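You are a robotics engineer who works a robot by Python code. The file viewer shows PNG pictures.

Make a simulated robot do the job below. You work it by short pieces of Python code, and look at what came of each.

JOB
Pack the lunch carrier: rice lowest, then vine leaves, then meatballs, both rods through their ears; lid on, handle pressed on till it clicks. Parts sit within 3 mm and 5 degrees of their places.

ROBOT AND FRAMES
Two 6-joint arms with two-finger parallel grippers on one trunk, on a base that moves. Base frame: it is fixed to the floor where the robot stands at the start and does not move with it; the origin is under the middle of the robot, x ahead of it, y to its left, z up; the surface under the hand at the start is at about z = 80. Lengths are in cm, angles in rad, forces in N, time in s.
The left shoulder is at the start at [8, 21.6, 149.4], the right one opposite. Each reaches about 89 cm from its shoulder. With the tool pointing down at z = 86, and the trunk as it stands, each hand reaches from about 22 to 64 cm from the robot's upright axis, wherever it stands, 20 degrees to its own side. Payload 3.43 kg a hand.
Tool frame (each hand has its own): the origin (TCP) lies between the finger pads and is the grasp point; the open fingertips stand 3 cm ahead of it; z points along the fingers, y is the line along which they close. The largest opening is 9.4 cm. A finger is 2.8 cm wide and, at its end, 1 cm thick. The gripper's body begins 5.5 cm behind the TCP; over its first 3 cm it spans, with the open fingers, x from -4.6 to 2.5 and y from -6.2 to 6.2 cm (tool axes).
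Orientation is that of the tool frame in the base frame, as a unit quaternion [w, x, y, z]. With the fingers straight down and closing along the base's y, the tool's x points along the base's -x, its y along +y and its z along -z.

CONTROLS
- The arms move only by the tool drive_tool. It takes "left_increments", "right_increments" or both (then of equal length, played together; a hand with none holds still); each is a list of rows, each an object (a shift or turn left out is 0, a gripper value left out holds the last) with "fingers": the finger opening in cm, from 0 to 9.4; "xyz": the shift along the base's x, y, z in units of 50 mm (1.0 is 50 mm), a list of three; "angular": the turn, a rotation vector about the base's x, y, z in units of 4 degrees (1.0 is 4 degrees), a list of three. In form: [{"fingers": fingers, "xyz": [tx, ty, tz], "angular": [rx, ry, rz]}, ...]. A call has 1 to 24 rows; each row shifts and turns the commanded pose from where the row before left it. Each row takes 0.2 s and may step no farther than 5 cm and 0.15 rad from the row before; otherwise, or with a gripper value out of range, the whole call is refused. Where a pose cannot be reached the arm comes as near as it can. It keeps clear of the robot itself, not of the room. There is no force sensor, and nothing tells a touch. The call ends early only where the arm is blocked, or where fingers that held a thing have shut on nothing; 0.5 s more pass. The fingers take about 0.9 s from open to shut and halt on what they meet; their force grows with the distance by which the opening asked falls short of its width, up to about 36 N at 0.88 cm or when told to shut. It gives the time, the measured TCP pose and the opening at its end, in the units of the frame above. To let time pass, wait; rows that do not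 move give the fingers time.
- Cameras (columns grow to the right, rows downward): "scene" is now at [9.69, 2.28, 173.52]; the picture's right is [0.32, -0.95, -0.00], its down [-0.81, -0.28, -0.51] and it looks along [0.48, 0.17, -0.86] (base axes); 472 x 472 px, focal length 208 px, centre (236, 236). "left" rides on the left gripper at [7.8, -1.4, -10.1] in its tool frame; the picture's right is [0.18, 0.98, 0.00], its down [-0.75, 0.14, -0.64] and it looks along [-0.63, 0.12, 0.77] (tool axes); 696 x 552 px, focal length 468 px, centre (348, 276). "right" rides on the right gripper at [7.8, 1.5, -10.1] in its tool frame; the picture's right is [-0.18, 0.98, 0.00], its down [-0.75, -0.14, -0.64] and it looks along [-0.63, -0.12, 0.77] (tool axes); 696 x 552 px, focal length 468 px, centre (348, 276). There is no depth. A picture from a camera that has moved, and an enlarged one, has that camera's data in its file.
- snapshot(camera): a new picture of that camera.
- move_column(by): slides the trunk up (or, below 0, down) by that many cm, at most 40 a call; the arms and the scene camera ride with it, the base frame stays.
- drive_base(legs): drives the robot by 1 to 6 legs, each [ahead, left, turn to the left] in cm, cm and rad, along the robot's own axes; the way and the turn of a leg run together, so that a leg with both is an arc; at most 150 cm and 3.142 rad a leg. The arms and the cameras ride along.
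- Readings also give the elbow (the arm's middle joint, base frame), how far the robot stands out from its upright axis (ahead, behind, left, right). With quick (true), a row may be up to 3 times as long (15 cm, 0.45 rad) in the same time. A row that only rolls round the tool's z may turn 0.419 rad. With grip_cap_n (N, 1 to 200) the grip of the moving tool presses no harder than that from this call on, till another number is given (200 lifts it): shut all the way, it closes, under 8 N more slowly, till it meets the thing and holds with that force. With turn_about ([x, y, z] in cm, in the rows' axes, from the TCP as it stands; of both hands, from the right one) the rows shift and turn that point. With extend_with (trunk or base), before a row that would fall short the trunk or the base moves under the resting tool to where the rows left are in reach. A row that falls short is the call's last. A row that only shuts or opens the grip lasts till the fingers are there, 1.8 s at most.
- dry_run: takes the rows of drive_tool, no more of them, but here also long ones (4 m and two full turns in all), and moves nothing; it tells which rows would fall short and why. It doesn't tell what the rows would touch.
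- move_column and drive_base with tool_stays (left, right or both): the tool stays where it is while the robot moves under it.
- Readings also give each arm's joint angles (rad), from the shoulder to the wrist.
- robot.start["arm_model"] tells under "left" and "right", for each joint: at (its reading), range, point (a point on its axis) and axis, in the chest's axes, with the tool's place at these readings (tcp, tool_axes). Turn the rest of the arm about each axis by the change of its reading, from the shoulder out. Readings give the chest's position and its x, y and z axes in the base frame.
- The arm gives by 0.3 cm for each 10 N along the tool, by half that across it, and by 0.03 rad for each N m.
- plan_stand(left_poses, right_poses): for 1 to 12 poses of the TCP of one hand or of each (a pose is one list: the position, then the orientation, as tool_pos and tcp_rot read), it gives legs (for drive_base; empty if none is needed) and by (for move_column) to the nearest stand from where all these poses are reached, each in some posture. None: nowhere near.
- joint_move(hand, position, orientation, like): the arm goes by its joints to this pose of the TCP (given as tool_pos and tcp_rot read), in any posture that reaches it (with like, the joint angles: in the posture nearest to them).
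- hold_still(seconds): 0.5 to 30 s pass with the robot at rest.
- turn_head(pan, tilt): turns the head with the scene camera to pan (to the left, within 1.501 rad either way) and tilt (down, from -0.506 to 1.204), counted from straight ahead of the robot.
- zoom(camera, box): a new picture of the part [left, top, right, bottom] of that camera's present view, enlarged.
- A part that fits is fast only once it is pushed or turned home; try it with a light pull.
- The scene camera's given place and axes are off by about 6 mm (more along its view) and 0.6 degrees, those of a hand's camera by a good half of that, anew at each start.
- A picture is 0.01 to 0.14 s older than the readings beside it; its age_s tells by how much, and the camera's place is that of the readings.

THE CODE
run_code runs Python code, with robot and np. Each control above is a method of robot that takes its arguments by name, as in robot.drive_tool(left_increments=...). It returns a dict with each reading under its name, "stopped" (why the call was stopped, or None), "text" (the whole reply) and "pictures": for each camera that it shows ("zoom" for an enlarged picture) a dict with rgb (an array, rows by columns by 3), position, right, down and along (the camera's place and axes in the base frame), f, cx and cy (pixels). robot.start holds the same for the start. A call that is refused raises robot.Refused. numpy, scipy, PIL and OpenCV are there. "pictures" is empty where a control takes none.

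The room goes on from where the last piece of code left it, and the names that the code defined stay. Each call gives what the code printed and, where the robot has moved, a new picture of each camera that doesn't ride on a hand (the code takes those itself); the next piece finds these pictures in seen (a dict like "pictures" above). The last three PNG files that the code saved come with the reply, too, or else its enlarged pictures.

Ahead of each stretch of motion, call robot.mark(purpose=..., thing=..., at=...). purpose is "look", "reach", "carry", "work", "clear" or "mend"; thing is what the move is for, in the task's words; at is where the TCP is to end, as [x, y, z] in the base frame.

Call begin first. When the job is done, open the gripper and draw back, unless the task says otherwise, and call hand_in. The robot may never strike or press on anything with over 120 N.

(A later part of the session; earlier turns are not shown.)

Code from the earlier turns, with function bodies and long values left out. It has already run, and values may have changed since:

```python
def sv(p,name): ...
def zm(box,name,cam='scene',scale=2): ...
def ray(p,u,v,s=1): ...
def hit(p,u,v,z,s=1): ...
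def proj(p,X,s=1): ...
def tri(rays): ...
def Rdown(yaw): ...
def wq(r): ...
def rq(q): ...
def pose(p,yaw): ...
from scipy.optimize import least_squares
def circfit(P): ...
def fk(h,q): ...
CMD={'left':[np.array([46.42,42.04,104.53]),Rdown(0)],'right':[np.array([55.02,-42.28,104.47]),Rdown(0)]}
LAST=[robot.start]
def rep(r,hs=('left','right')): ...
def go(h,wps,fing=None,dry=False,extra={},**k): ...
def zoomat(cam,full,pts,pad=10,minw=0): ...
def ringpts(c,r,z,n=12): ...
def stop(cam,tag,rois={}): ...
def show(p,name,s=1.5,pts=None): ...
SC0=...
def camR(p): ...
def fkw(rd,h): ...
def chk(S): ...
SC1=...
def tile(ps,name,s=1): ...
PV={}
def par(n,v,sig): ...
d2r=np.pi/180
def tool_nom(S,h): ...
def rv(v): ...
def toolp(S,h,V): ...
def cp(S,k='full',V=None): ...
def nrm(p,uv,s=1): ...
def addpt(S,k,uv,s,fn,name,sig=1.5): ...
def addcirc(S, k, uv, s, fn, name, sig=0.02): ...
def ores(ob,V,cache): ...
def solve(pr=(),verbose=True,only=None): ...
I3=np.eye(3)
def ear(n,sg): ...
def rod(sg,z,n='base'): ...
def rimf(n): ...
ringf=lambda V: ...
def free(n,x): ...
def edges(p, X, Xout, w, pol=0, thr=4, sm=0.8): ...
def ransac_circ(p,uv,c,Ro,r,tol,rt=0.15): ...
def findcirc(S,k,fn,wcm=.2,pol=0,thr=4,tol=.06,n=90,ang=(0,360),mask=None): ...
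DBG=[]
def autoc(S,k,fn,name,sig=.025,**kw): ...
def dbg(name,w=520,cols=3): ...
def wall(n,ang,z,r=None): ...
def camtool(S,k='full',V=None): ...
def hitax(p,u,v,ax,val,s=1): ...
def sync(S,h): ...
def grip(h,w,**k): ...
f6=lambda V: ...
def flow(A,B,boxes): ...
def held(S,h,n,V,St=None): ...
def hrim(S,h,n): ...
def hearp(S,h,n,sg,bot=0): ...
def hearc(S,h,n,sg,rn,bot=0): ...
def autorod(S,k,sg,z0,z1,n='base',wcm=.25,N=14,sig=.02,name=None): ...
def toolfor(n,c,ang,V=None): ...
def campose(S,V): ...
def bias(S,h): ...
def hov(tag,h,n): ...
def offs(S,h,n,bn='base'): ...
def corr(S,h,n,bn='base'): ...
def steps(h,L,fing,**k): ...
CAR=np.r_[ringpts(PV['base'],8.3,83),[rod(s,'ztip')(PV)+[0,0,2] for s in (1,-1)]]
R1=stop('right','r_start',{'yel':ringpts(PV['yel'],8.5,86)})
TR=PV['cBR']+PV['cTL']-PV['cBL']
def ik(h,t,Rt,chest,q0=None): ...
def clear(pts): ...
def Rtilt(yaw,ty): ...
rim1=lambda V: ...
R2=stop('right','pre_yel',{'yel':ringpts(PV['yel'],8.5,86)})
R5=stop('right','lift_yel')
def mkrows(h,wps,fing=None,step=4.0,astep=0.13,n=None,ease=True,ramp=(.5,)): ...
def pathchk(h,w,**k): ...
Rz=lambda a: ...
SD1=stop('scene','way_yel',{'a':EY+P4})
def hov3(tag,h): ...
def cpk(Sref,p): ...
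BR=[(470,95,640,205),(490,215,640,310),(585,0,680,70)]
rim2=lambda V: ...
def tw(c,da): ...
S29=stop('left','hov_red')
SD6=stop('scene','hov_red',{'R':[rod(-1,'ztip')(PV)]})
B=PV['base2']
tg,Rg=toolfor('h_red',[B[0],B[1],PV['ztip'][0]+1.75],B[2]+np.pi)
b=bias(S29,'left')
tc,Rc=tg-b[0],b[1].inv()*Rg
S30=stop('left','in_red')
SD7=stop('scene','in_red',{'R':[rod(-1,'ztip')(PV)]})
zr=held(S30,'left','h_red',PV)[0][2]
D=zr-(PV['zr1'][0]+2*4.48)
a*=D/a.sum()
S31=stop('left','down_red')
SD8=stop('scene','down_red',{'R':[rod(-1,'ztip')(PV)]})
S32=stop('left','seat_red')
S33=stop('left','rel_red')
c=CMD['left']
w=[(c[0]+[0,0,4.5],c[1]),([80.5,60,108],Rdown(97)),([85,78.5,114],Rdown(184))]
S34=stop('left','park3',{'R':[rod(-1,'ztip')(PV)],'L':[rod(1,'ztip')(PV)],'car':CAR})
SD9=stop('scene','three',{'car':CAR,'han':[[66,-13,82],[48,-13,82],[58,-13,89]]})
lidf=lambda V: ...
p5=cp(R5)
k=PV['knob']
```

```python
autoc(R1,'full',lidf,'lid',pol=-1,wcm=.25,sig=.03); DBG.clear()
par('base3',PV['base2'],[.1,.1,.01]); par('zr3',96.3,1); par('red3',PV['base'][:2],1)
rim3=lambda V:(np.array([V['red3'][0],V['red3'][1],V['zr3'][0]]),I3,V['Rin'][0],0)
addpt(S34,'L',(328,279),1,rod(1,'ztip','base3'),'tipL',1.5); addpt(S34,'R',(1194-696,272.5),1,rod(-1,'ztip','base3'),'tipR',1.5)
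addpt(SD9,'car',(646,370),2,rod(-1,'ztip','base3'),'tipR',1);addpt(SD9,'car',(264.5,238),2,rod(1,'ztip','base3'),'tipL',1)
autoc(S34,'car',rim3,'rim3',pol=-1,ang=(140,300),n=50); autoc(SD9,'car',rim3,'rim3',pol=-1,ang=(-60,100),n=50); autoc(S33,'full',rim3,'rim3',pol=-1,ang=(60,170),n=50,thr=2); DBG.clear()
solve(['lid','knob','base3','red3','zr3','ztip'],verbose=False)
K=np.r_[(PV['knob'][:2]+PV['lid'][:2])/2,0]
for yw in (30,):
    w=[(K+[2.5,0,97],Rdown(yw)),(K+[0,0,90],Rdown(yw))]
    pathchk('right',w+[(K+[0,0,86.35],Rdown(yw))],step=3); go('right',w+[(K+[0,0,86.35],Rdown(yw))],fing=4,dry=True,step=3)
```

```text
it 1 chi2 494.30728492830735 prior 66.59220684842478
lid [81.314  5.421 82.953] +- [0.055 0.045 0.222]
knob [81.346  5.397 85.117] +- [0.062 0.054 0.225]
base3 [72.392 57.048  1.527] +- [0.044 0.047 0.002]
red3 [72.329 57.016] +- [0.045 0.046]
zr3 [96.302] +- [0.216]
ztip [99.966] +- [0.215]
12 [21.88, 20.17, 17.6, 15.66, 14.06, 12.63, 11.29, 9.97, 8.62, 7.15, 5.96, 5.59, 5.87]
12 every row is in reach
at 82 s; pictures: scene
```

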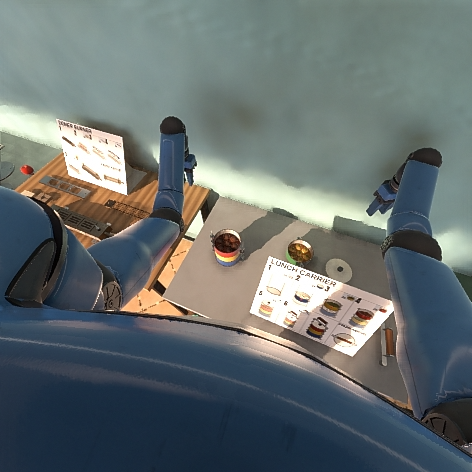

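```python
for ty in (0,1.5,2.5,3.2):
    RL=Rtilt(10,ty); e=np.array([np.cos(10*d2r),np.sin(10*d2r),0]); gl=K+[0,0,86.5]+RL.apply([0,0,-2.2])*[1,1,0]
    w=[(gl+5*e+[0,0,10],RL),(gl+1.9*e+[0,0,3],RL),(gl,RL)]
    print(ty,ik('right',gl,RL,np.array(LAST[0]['chest position']))[0]); pathchk('right',w,step=2.2); go('right',w,fing=4,dry=True,step=3)
```

```text
0 [ 0.21   0.606  0.     0.551 -0.    -1.157 -0.38 ]
15 [21.88, 20.91, 19.25, 17.84, 16.57, 15.4, 14.29, 13.22, 12.17, 11.14, 10.13, 9.21, 8.34, 7.43, 6.38, 5.81]
12 every row is in reach
1.5 [ 0.206  0.652  0.     0.464 -0.011 -1.141 -0.371]
15 [21.88, 20.97, 19.4, 18.06, 16.84, 15.72, 14.66, 13.63, 12.64, 11.67, 10.71, 9.84, 9.05, 8.23, 7.28, 6.77]
12 every row is in reach
2.5 [ 0.203  0.694  0.     0.381 -0.018 -1.116 -0.365]
15 [21.88, 21.01, 19.5, 18.2, 17.03, 15.95, 14.92, 13.94, 12.98, 12.07, 11.14, 10.32, 9.59, 8.88, 8.07, 7.67]
12 every row is in reach
3.2 [ 0.201  0.75   0.     0.266 -0.023 -1.069 -0.359]
15 [21.88, 21.03, 19.57, 18.31, 17.17, 16.11, 15.11, 14.16, 13.24, 12.37, 11.48, 10.69, 10.03, 9.44, 8.85, 8.83]
12 every row is in reach
at 82 s; pictures: scene
```

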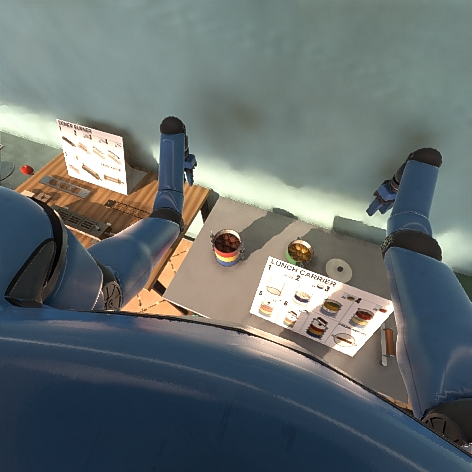

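```python
RL=Rtilt(10,2.5); gl=K+[0.12,-.05,86.4]+RL.apply([0,0,-2.2])*[1,1,0]
robot.mark(purpose='reach',thing='lid',at=list(map(float,gl)))
w=[(gl+5*e+[0,0,10],RL),(gl+1.9*e+[0,0,3],RL),(gl,RL)]
r=go('right',w,fing=4.05,step=3.5,ramp=(.3,.65))
R12=stop('right','at_lid'); print(toolp(R12,'right',PV)[0])
show(R12['full'],'a.png',pts=proj(cp(R12),np.r_[ringpts(PV['lid'],PV['Rl'][0],PV['lid'][2],40),[PV['knob']]]))
```

```text
t 85.1 stopped None base [22.89, 37.2, -0.001] chest [23.04, 37.39, 150.8]
  right [81.34, 5.56, 86.68] d [-0.204  0.184  0.28 ] drot [-0.014  0.029 -0.016] w 4.05 q [0.201, 0.696, 0.0, 0.384, -0.017, -1.122, -0.363] el [56.49, 11.04, 125.2]
[81.474  5.525 86.652]
at 85 s; pictures: scene, a.png
```

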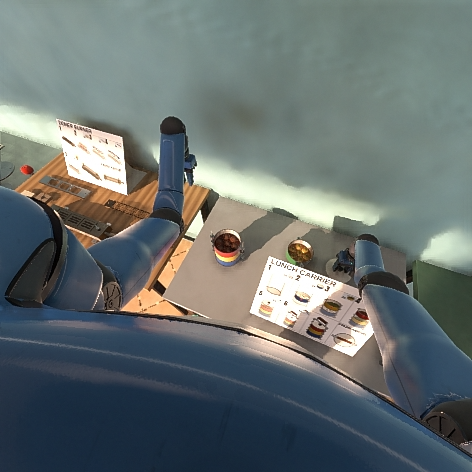

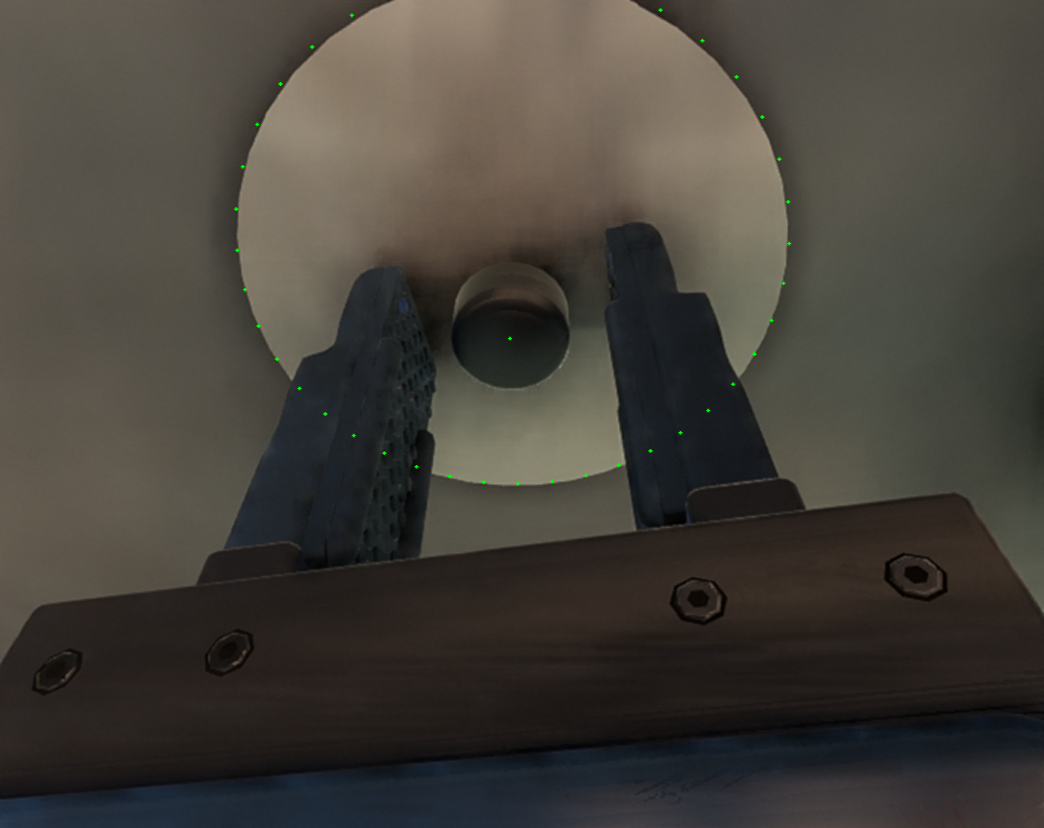

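```python
r=robot.drive_tool(right_increments=[{'fingers':0},{'fingers':0}]); rep(r,('right',))
R13=stop('right','grip_lid')
par('h_lid',[0,0,3.7,0,-2.5*d2r,0],[1,1,1,.05,.05,1e-4])
def hlid(S):
    def f(V):
        c,Ro=held(S,'right','h_lid',V); return c,Ro,V['Rl'][0],0
    return f
autoc(R12,'full',lidf,'lid',pol=-1,wcm=.25,sig=.02); autoc(R13,'full',hlid(R13),'lid',pol=-1,wcm=.35,sig=.015); DBG.clear()
solve(['h_lid','Rl','lid'],verbose=['grip_lid'])
assert 1.8<r['right_width']<2.7
Cc=PV['red3']; tg,Rg=toolfor('h_lid',[Cc[0],Cc[1],98.2],(180+66)*d2r); print(tg)
robot.mark(purpose='carry',thing='lid',at=[float(tg[0]),float(tg[1]),100.3])
w=[(gl+1.7*e+[0,0,3],RL),(gl+4*e+[0,3,10],Rz(4)*RL),([81,33,104],Rz(-26)*Rg),(tg+[1,-2.5,4.6],Rz(-2)*Rg),(tg+[0,0,3.4],Rg)]
pathchk('right',w,n=23,ramp=(.25,.55,.85)); go('right',w,fing=0,dry=True,n=23,ramp=(.25,.55,.85))
print(mkrows('right',w,0,n=23,ramp=(.25,.55,.85))[1][-10:])
show(R13['full'],'a.png',1)
```

```text
t 86.0 stopped None base [22.89, 37.19, -0.001] chest [23.06, 37.38, 150.8]
  right [81.36, 5.56, 86.63] d [-0.184  0.184  0.23 ] drot [-0.014  0.029 -0.016] w 2.29 q [0.201, 0.702, 0.0, 0.37, -0.017, -1.114, -0.363] el [56.72, 11.04, 125.49]
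it 1 chi2 500.7074139935204 prior 68.56637394604583
h_lid [-0.078 -0.031  3.693 -0.    -0.045 -0.   ] +- [0.048 0.043 0.211 0.004 0.004 0.   ]
Rl [6.014] +- [0.011]
lid [81.343  5.411 82.922] +- [0.051 0.043 0.215]
   right grip_lid lid n 58 rms 0.0062
[ 72.336  57.107 101.893]
23 [8.34, 8.38, 8.74, 9.23, 10.0, 10.42, 10.38, 10.33, 10.32, 10.39, 10.55, 10.79, 11.1, 11.46, 11.87, 12.33, 12.84, 13.42, 14.05, 14.74, 15.64, 16.58, 17.05, 17.29]
23 every row is in reach
[[ 80.441  35.114 104.354]
 [ 79.546  38.069 104.837]
 [ 78.541  41.039 105.293]
 [ 77.461  44.003 105.704]
 [ 76.336  46.942 106.048]
 [ 75.2    49.838 106.307]
 [ 74.086  52.67  106.459]
 [ 73.18   55.01  106.442]
 [ 72.6    56.457 105.695]
 [ 72.336  57.107 105.293]]
at 86 s; pictures: scene, a.png
```

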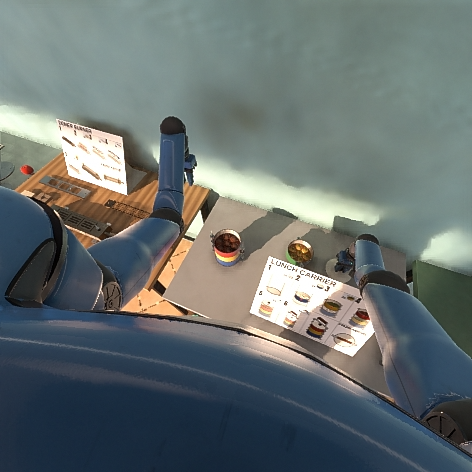

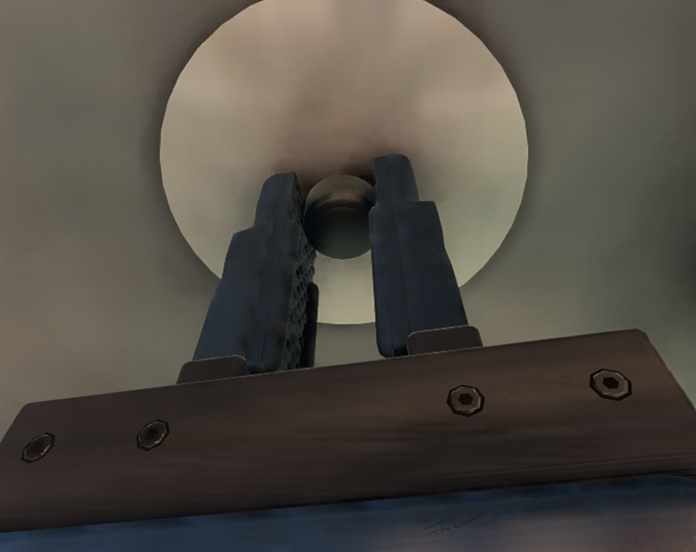

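```python
r=go('right',w,fing=0,n=23,ramp=(.25,.55,.85))
def hov4(tag):
    S=stop('right',tag); SC=stop('scene',tag,{'car':CAR+[0,0,3]}); SC['same']=SD1
    SO=stop('left',tag,{'R':[rod(-1,'ztip')(PV)],'L':[rod(1,'ztip')(PV)],'car':CAR})
    SO['tn_left']=tool_nom(S34,'left'); SO['tag']=S34['tag']
    return S,SC,SO
R14,SD10,S35=hov4('hov_lid')
c_,Ro=held(R14,'right','h_lid',PV); print(c_,Ro[:2,2]/d2r); LP=ringpts([0,0],PV['Rl'][0],0,50)@Ro.T+c_
show(R14['full'],'a.png',pts=proj(cp(R14),LP)); show(S35['car'],'b.png',pts=proj(cp(S35,'car'),LP)); show(SD10['car'],'c.png',2,pts=proj(cp(SD10,'car'),LP))
```

```text
t 91.1 stopped None base [22.89, 37.19, -0.001] chest [23.05, 37.42, 150.8]
  right [72.14, 57.21, 105.24] d [-0.196  0.103 -0.053] drot [-0.342 -0.045 -0.236] w 2.29 q [-0.791, 0.742, 0.0, 0.922, -0.021, -1.707, -0.353] el [49.77, 35.59, 126.36]
[ 72.161  57.12  101.608] [-0.094  0.276]
at 91 s; pictures: scene, a.png, b.png, c.png
```

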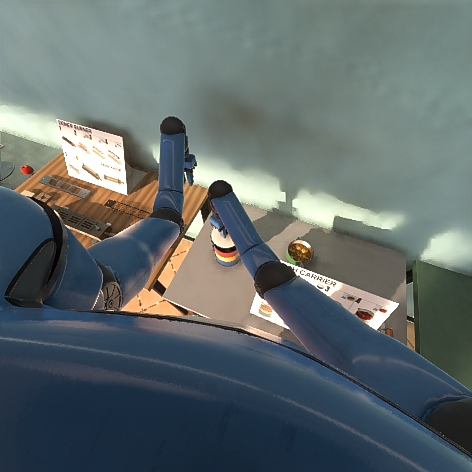

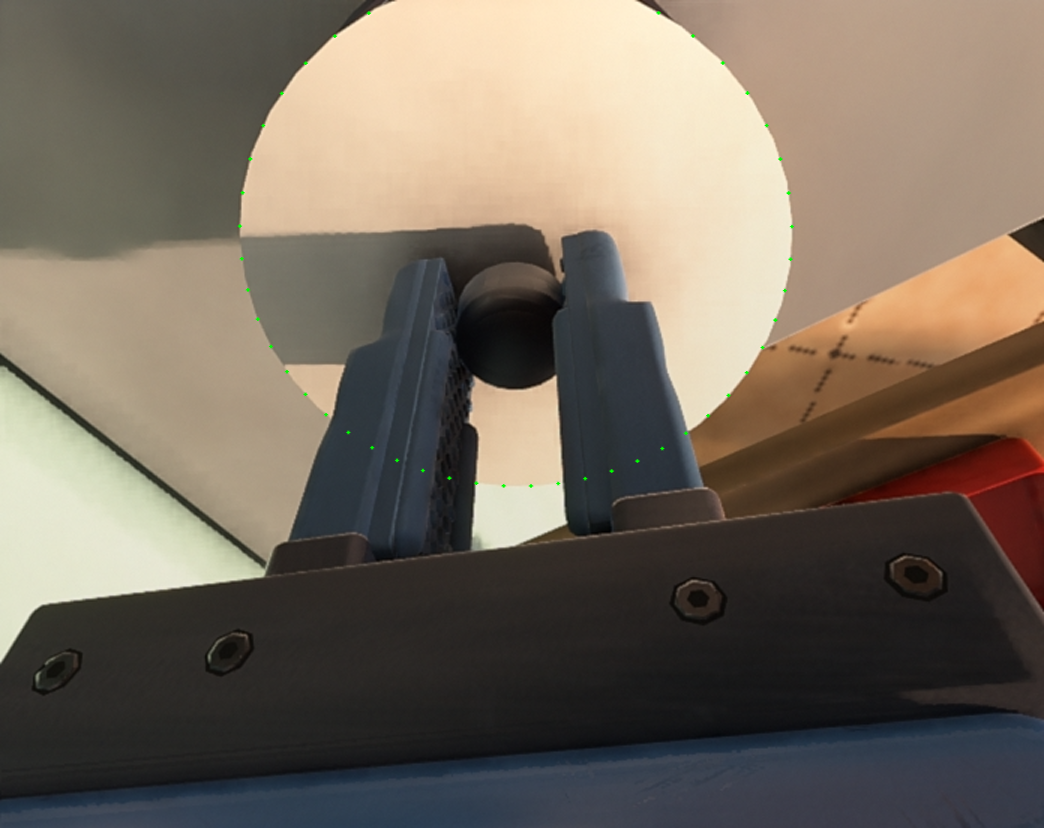

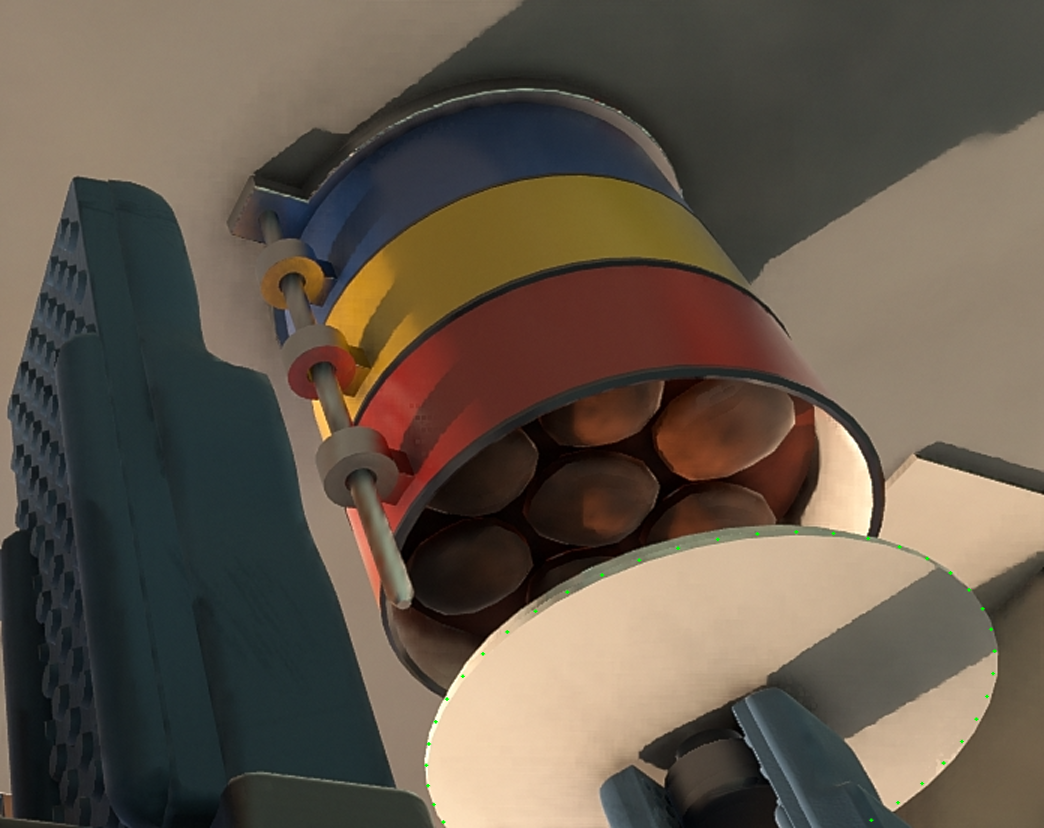

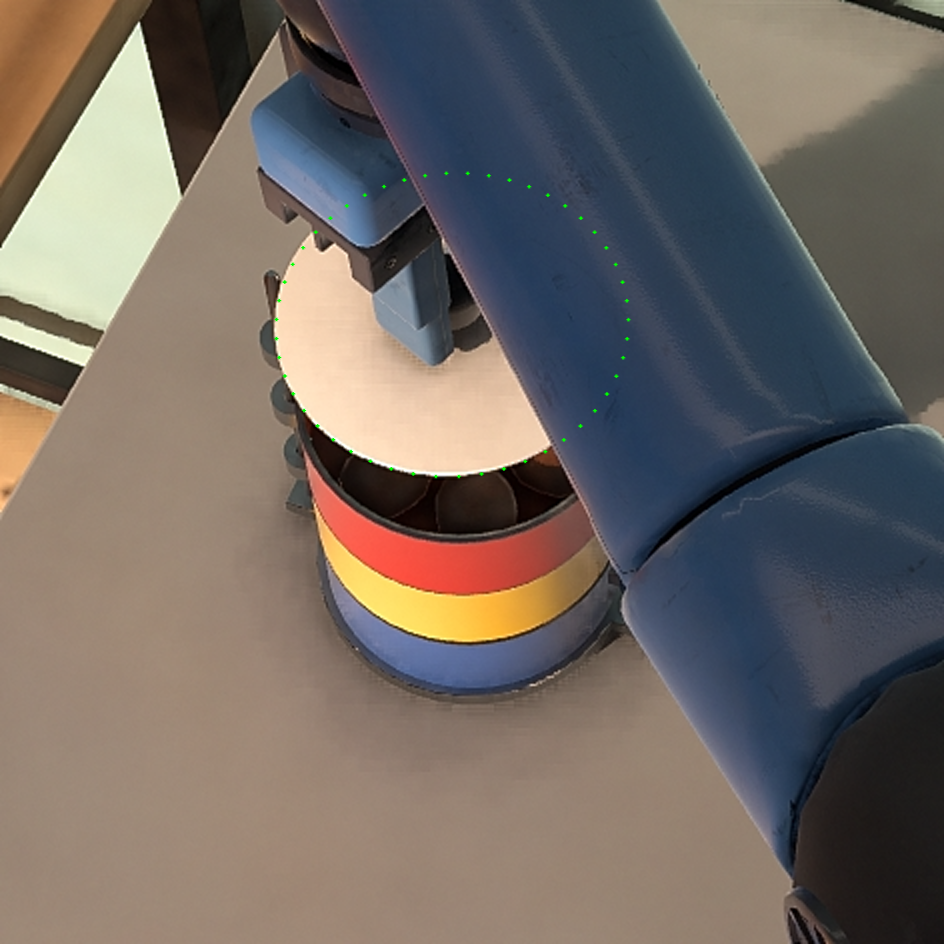

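```python
def hlid2(S):
    def f(V):
        c,Ro=held(S,'right','h_lid',V); return c+Ro[:,2]*.12,Ro,V['Rl2'][0],-.25
    return f
par('Rl2',5.98,.1)
def lidobs(Rr,SC,SO):
    autoc(SO,'car',hlid2(Rr),'lid',wcm=.3,pol=-1,sig=.03,tol=.15); autoc(SC,'car',hlid2(Rr),'lid',wcm=.3,pol=-1,ang=(-170,-60),n=40,sig=.03,tol=.12)
addcirc(S35,'car',[(426,765),(440,705),(530,603),(650,547),(780,526),(880,539),(965,577),(998,660),(975,732),(900,803),(438,815)],1.5,hlid2(R14),'lid',.03)
autoc(SD10,'car',hlid2(R14),'lid',wcm=.3,pol=-1,ang=(-170,-60),n=40,sig=.03,tol=.12); DBG.clear()
addpt(SD10,'car',(272,273),2,rod(1,'ztip','base3'),'tipL',1)
solve(['Rl2','red3'],verbose=['hov_lid','park3'])
c_,Ro=held(R14,'right','h_lid',PV); print(c_,Ro[:2,2]/d2r)
Cc=PV['red3']; tg,Rg=toolfor('h_lid',[Cc[0],Cc[1],97.45],(180+66)*d2r); b=bias(R14,'right'); tc,Rc=tg-b[0],b[1].inv()*Rg; print(tc-CMD['right'][0])
r=go('right',[(tc+[0,0,1.5],Rc),(tc,Rc)],fing=0,step=1.2)
R15,SD11,S36=hov4('hov_lid2')
c_,Ro=held(R15,'right','h_lid',PV); print(c_,Ro[:2,2]/d2r); LP=ringpts(Cc,PV['Rl2'][0],c_[2]+.12,50)
show(R15['full'],'a.png',1); show(S36['car'],'b.png',pts=proj(cp(S36,'car'),LP)); show(SD11['car'],'c.png',2,pts=proj(cp(SD11,'car'),LP))
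```

```text
it 2 chi2 538.691233802985 prior 69.59148327326034
Rl2 [6.014] +- [0.015]
red3 [72.312 57.008] +- [0.04 0.04]
   left park3 tipL [ 0.7 -0.2]
   left park3 tipR [ 0.4 -0.1]
   left park3 rim3 n 50 rms 0.0063
   left park3 lid n 11 rms 0.0511
   scene hov_lid lid n 40 rms 0.0097
   scene hov_lid tipL [-1.4  0.3]
[ 72.215  57.162 101.593] [-0.24   0.388]
[ 0.113 -0.179 -4.142]
t 92.5 stopped None base [22.89, 37.2, -0.001] chest [23.06, 37.41, 150.8]
  right [72.29, 56.91, 101.18] d [-0.159 -0.018  0.03 ] drot [-0.122 -0.156 -0.033] w 2.29 q [-0.784, 0.754, 0.0, 0.77, -0.012, -1.562, -0.367] el [50.5, 35.33, 126.78]
[72.348 56.943 97.498] [-0.065 -0.194]
at 92 s; pictures: scene, a.png, b.png, c.png
```

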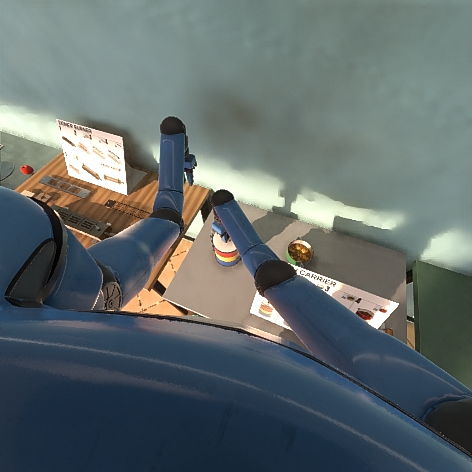

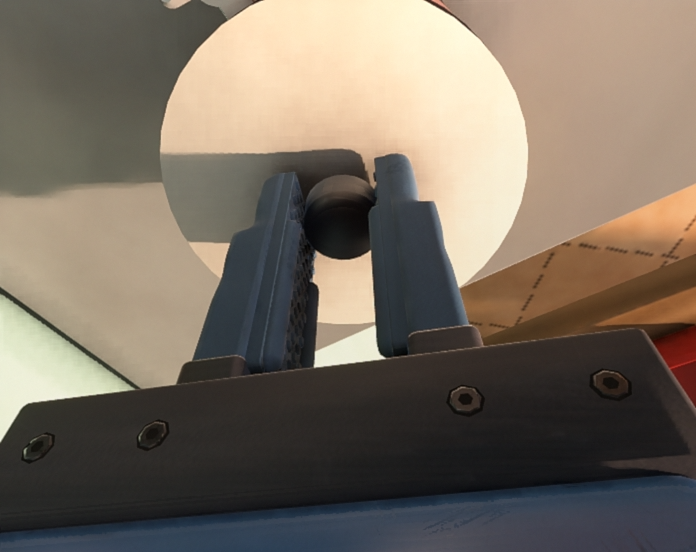

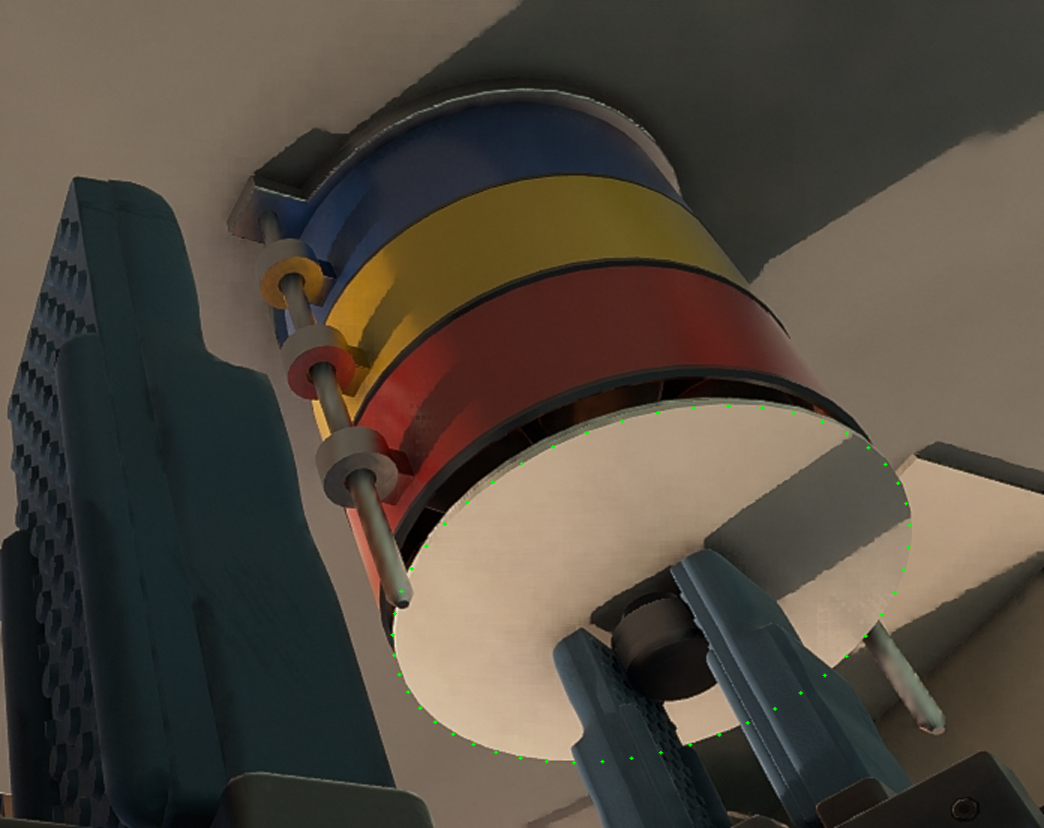

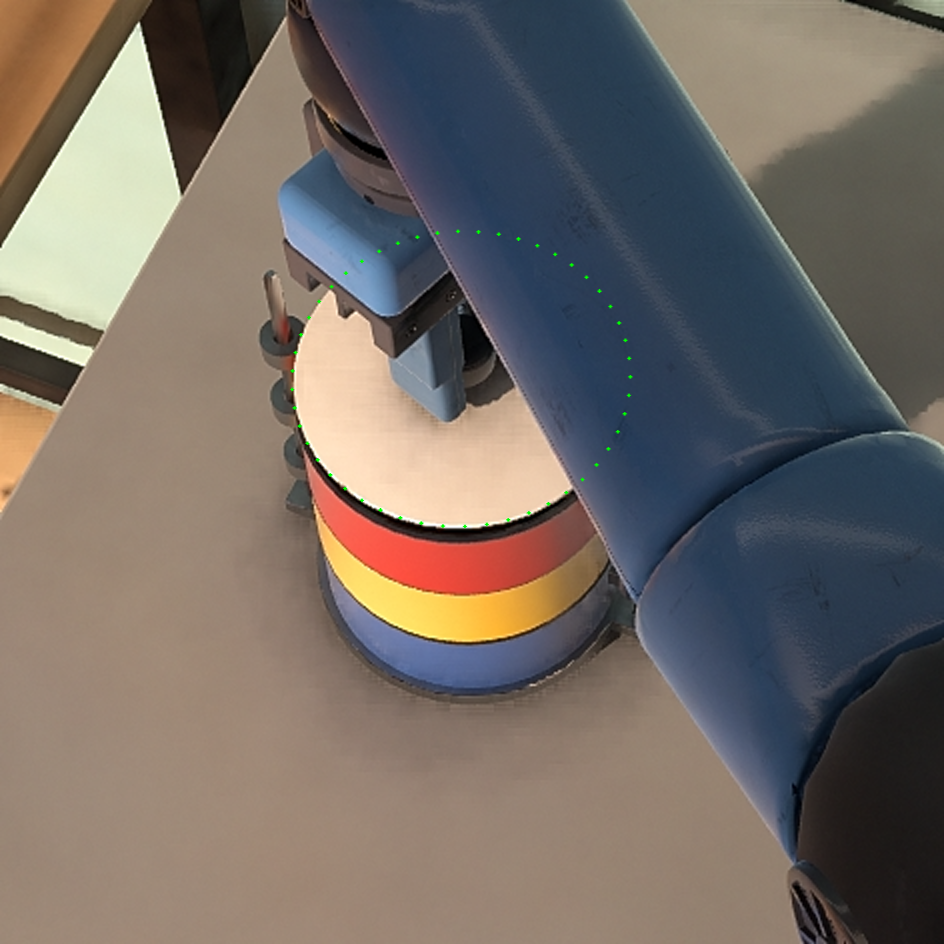

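```python
r=steps('right',[[0,.04,-.35],[0,0,-.4],[0,0,-.3],[0,0,-.2],[0,0,-.15]],0)
R16,SD12,S37=hov4('down_lid')
c_,Ro=held(R16,'right','h_lid',PV); print(c_,Ro[:2,2]/d2r); LP=ringpts(Cc,PV['Rl2'][0],PV['zr3'][0]+.25,50)
print(flow(R15['full'],R16['full'],[(150,100,230,200),(470,100,540,200),(310,230,365,270)]))
show(S37['car'],'b.png',pts=proj(cp(S37,'car'),LP)); show(SD12['car'],'c.png',2)
```

```text
t 93.6 stopped None base [22.89, 37.19, -0.001] chest [22.98, 37.38, 150.81]
  right [72.2, 57.17, 100.25] d [-0.249  0.202  0.5  ] drot [-0.471 -0.25  -0.09 ] w 2.29 q [-0.785, 0.77, 0.0, 0.707, -0.014, -1.517, -0.365] el [50.42, 35.74, 127.23]
[72.289 57.056 96.534] [-0.105  0.005]
[[-0.15, -0.17, 0.95], [0.04, -0.28, 1.0], [0.06, -0.02, 1.0]]
at 94 s; pictures: scene, b.png, c.png
```

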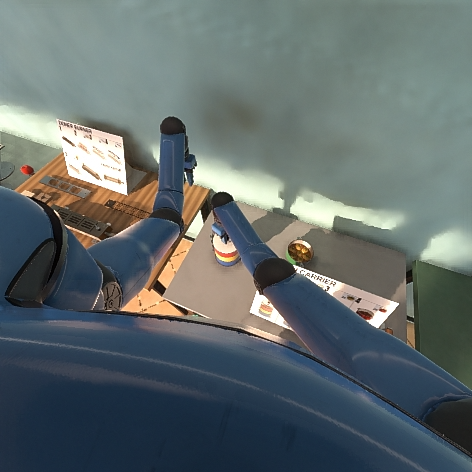

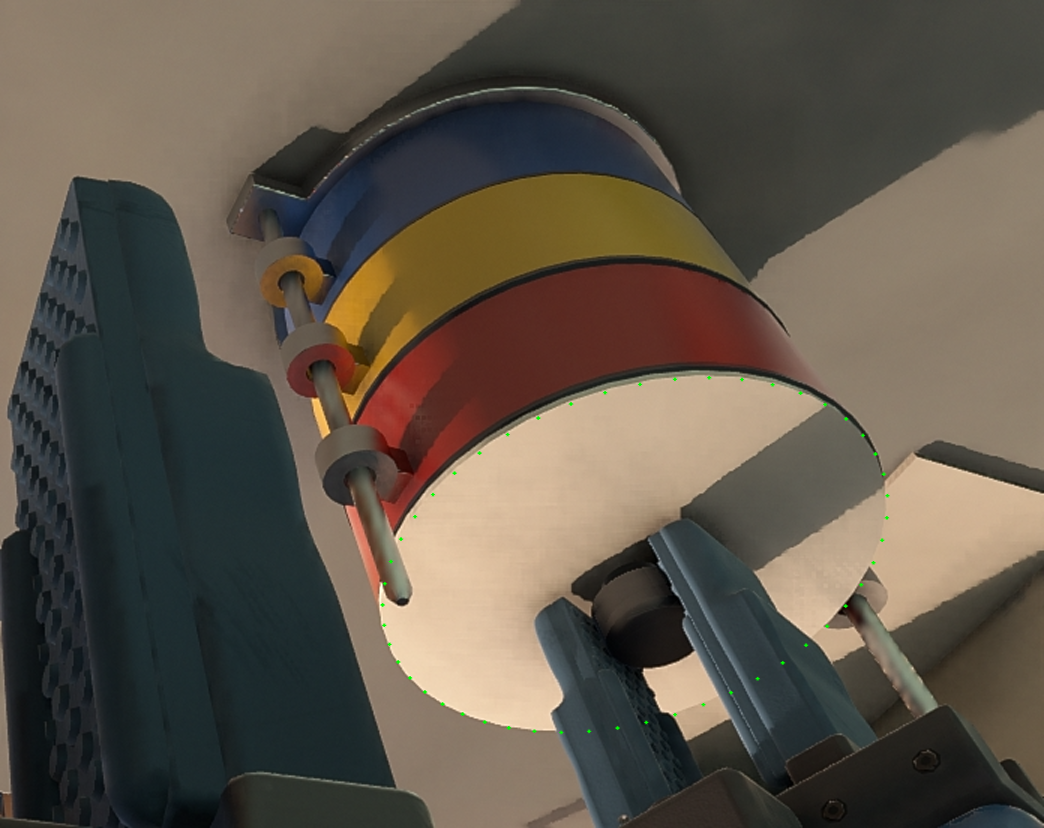

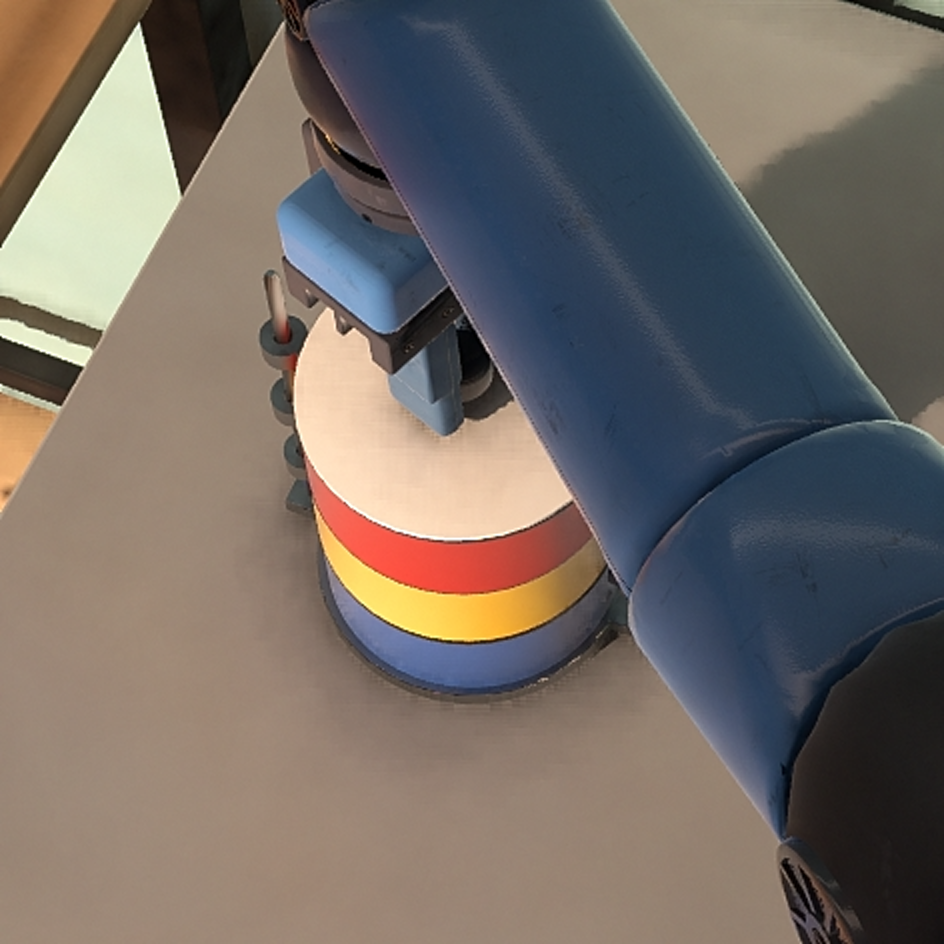

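```python
par('han',[56.5,-13.3,3*d2r],[3,3,.3]); par('zs',84.5,2); par('hp',[4.6,.85,4.3],[1,.3,2])
def hanp(loc):
    def f(V):
        return np.array([V['han'][0],V['han'][1],V['zs'][0]])+rv([0,0,V['han'][2]])@loc(V)
    return f
sock=lambda sg,dz=0:(lambda V:np.array([sg*V['L'][0],0,dz]))
post=lambda sg,sy:(lambda V:V['hp']*[sg,sy,1])
for S,k,D_ in ((SD9,'han',{'n':(455,718),'f':(431,232),'nl':(523,617),'nr':(571,631),'fl':(501,288),'fr':(548,301)}),(SC0,'z3',{'n':(372,877),'f':(422,551),'nl':(394,766),'nr':(432,775),'fl':(428,549),'fr':(465,557)})):
    for n,uv in D_.items():
        sg=1 if n[0]=='f' else -1
        addpt(S,k,uv,2,hanp(sock(sg) if len(n)==1 else post(sg,1 if n[1]=='l' else -1)),'han '+n,2.5)
solve(['han','zs','hp','zrim'],verbose=['three'])
H=PV['han']; yh=H[2]/d2r; gh=np.array([H[0],H[1],PV['zs'][0]+PV['hp'][2]+.5]); print(gh,yh)
c=CMD['right']
w1=[(c[0]+[0,0,4.5],c[1]),([75,50,107],Rdown(61)),([81,22,107],Rdown(38)),([77,-8,106],Rdown(14)),([68,-15,103.5],Rdown(yh+3)),(gh+[2,-.3,10.5],Rdown(yh))]
pathchk('right',w1,n=24); go('right',w1,fing=4.5,n=24,dry=True)
pp=mkrows('right',w1,0,n=24)[1]; print(np.linalg.norm(np.diff(pp,axis=0),axis=1).max(), np.linalg.norm(pp[:,:2]-TR[:2],axis=1).round(1))
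```

```text
it 2 chi2 541.4053790817504 prior 69.81890672106546
han [ 56.125 -13.252   0.043] +- [0.115 0.079 0.004]
zs [84.194] +- [0.297]
hp [4.682 0.685 4.617] +- [0.032 0.028 0.094]
zrim [86.995] +- [0.21]
   scene three tipR [-0.4  0.5]
   scene three tipL [-0.5  0. ]
   scene three rim3 n 50 rms 0.0075
   left park3 lid n 11 rms 0.0511
   scene three han n [ 0.1 -0.6]
   scene three han f [-0.1  0.1]
   scene three han nl [-0.3  0.1]
   scene three han nr [0.2 0.6]
   scene three han fl [ 0.1 -0. ]
   scene three han fr [-0.1  0.2]
[ 56.125 -13.252  89.311] 2.4882725311743057
24 [15.84, 16.35, 16.77, 15.43, 14.46, 13.74, 13.13, 12.63, 12.22, 11.9, 11.65, 11.48, 11.37, 11.33, 11.37, 11.48, 11.65, 11.86, 12.07, 12.18, 12.22, 12.5, 12.97, 13.7, 14.11]
24 every row is in reach
4.657270301026606 [61.4 61.4 60.9 57.2 53.5 50.1 46.7 43.3 40.  36.7 33.5 30.2 26.9 23.7
 20.7 18.3 16.5 15.5 15.1 14.5 13.6 12.5 11.4 10.9 10.9]
at 94 s; pictures: scene
```

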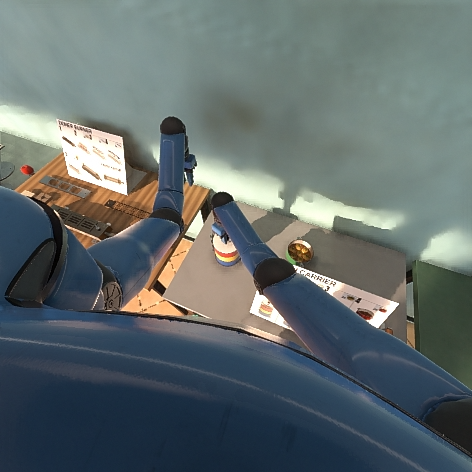

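```python
robot.mark(purpose='clear',thing='lid',at=[72.4,57,105])
r=robot.drive_tool(right_increments=[{'xyz':[0,0,.08],'fingers':0},{'fingers':4.5}]); CMD['right'][0]=CMD['right'][0]+[0,0,.4]; rep(r,('right',))
assert r['right_width']>4
c=CMD['right']; w1[0]=(c[0]+[0,0,4.5],c[1]); w1[-1]=(gh+[0.8,-.2,9],Rdown(yh))
robot.mark(purpose='reach',thing='handle',at=list(map(float,gh)))
r=go('right',w1,fing=4.5,n=24)
HP=lambda:[hanp(f)(PV) for f in (sock(1),sock(-1),post(1,1),post(1,-1),post(-1,1),post(-1,-1))]
R17=stop('right','pre_han',{'han':HP()[:1]+HP()[2:]})
SD13=stop('scene','lid_on',{'car':CAR}); SD13['same']=SD1
S38=stop('left','park4',{'R':[rod(-1,'ztip')(PV)],'L':[rod(1,'ztip')(PV)],'car':CAR})
show(R17['full'],'a.png',pts=proj(cp(R17),HP())); show(SD13['car'],'b.png',2); tile([S38['L'],S38['R'],S38['car'],R17['han']],'c.png')
```

```text
t 94.5 stopped None base [22.89, 37.19, -0.001] chest [23.03, 37.41, 150.8]
  right [72.21, 57.17, 100.22] d [-0.239  0.202  0.07 ] drot [-0.471 -0.25  -0.09 ] w 4.47 q [-0.785, 0.768, 0.0, 0.714, -0.014, -1.522, -0.365] el [50.7, 35.7, 127.07]
t 99.8 stopped None base [22.89, 37.2, -0.001] chest [23.01, 37.43, 150.8]
  right [56.55, -13.41, 98.27] d [-0.375  0.042 -0.041] drot [-0.227 -0.12   0.147] w 4.47 q [0.857, 0.096, 0.0, 1.71, -0.002, -1.803, -0.899] el [35.62, 10.56, 115.2]
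at 100 s; pictures: scene, a.png, b.png, c.png
```

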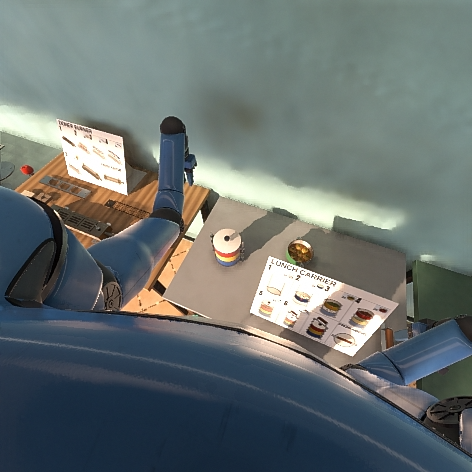

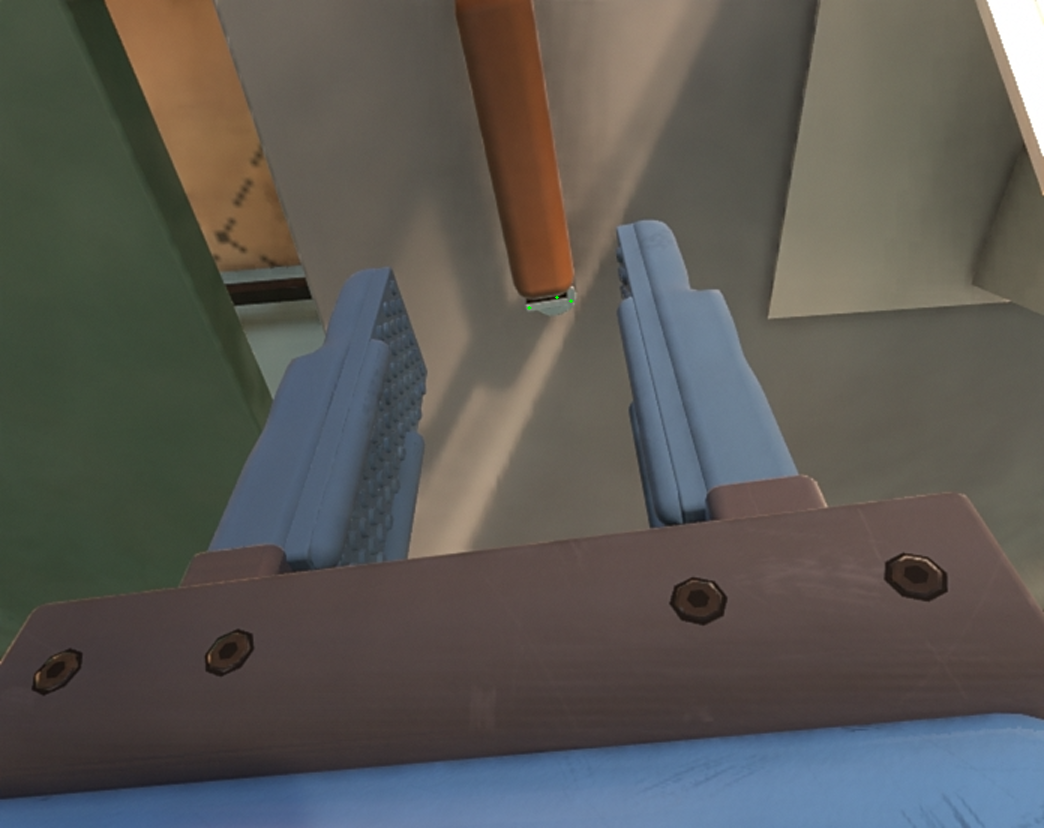

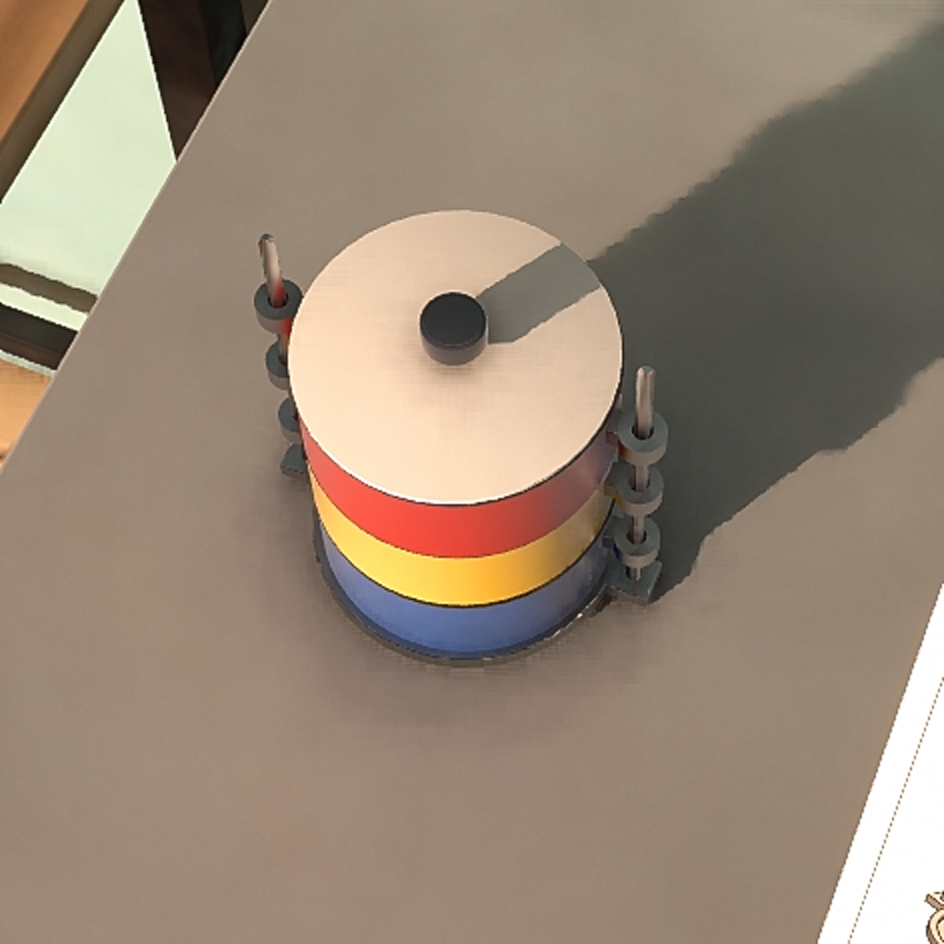

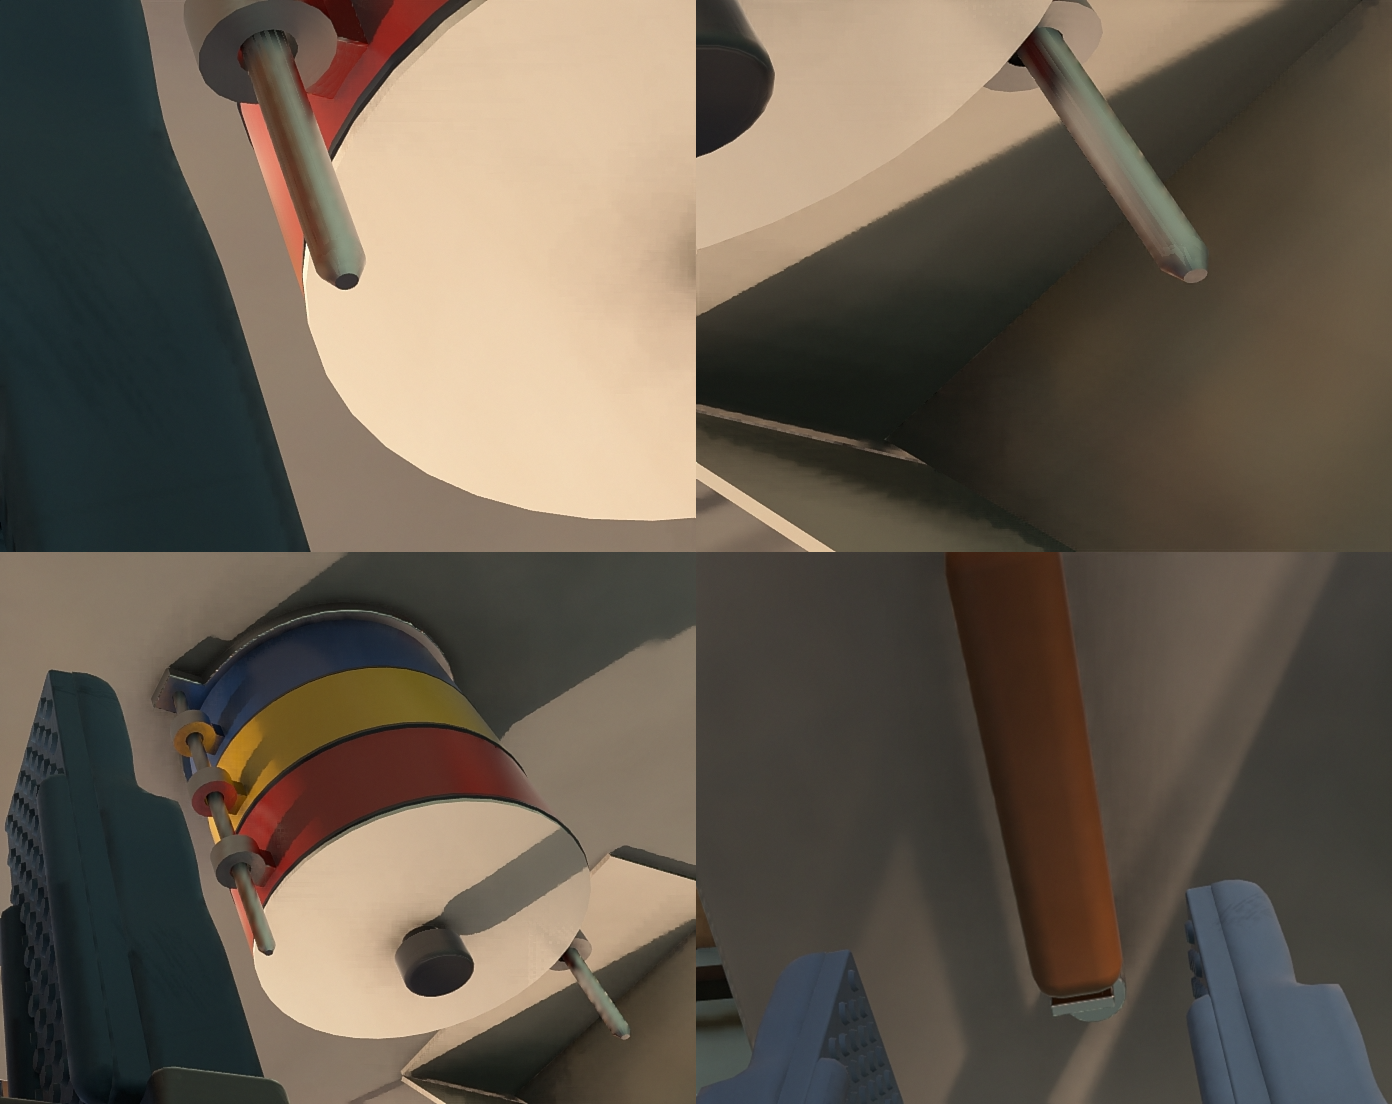

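```python
addpt(R17,'han',(1114-696,1002-552),1,hanp(post(1,1)),'fl',2); addpt(R17,'han',(1053-696,1010-552),1,hanp(post(1,-1)),'fr',2)
par('base4',PV['base3'],[.1,.1,.01]); S38['tn_left']=tool_nom(S34,'left'); S38['tag']=S34['tag']
addpt(S38,'L',(347,282),1,rod(1,'ztip','base4'),'tipL',1.5); addpt(S38,'R',(1195-696,276),1,rod(-1,'ztip','base4'),'tipR',1.5)
addpt(SD13,'car',(647,369.5),2,rod(-1,'ztip','base4'),'tipR',1);addpt(SD13,'car',(266,237),2,rod(1,'ztip','base4'),'tipL',1)
solve(['han','zs','hp','base3','base4'],verbose=['pre_han'])
b=bias(R17,'right'); print(b[0],b[1].as_rotvec()/d2r)
H=PV['han']; yh=H[2]/d2r; gh=np.array([H[0],H[1],PV['zs'][0]+PV['hp'][2]+.45])-b[0]; RH=b[1].inv()*Rdown(yh)
r=go('right',[(gh+[0,0,4],RH),(gh,RH)],fing=4.5,step=2.5)
R18=stop('right','at_han')
show(R18['full'],'a.png',pts=proj(cp(R18),HP())); print(toolp(R18,'right',PV)[0])
```

```text
it 2 chi2 546.2517054324219 prior 73.13793149219366
han [ 56.134 -13.283   0.043] +- [0.106 0.064 0.004]
zs [84.155] +- [0.28]
hp [4.685 0.679 4.618] +- [0.031 0.021 0.093]
base3 [72.354 57.012  1.526] +- [0.035 0.036 0.002]
base4 [72.478 57.083  1.525] +- [0.037 0.038 0.002]
   left park3 lid n 11 rms 0.0511
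   right pre_han fl [ 0.3 -0.5]
   right pre_han fr [0.1 0.5]
[-0.272  0.022  0.059] [-0.204 -0.088  0.172]
t 101.2 stopped None base [22.89, 37.19, -0.001] chest [23.05, 37.38, 150.8]
  right [56.21, -13.11, 89.0] d [-0.196  0.195 -0.164] drot [ 0.135  0.149 -0.203] w 4.47 q [0.86, 0.094, 0.0, 1.419, 0.002, -1.522, -0.894] el [35.49, 10.68, 115.09]
[ 56.282 -13.102  89.021]
at 101 s; pictures: scene, a.png
```

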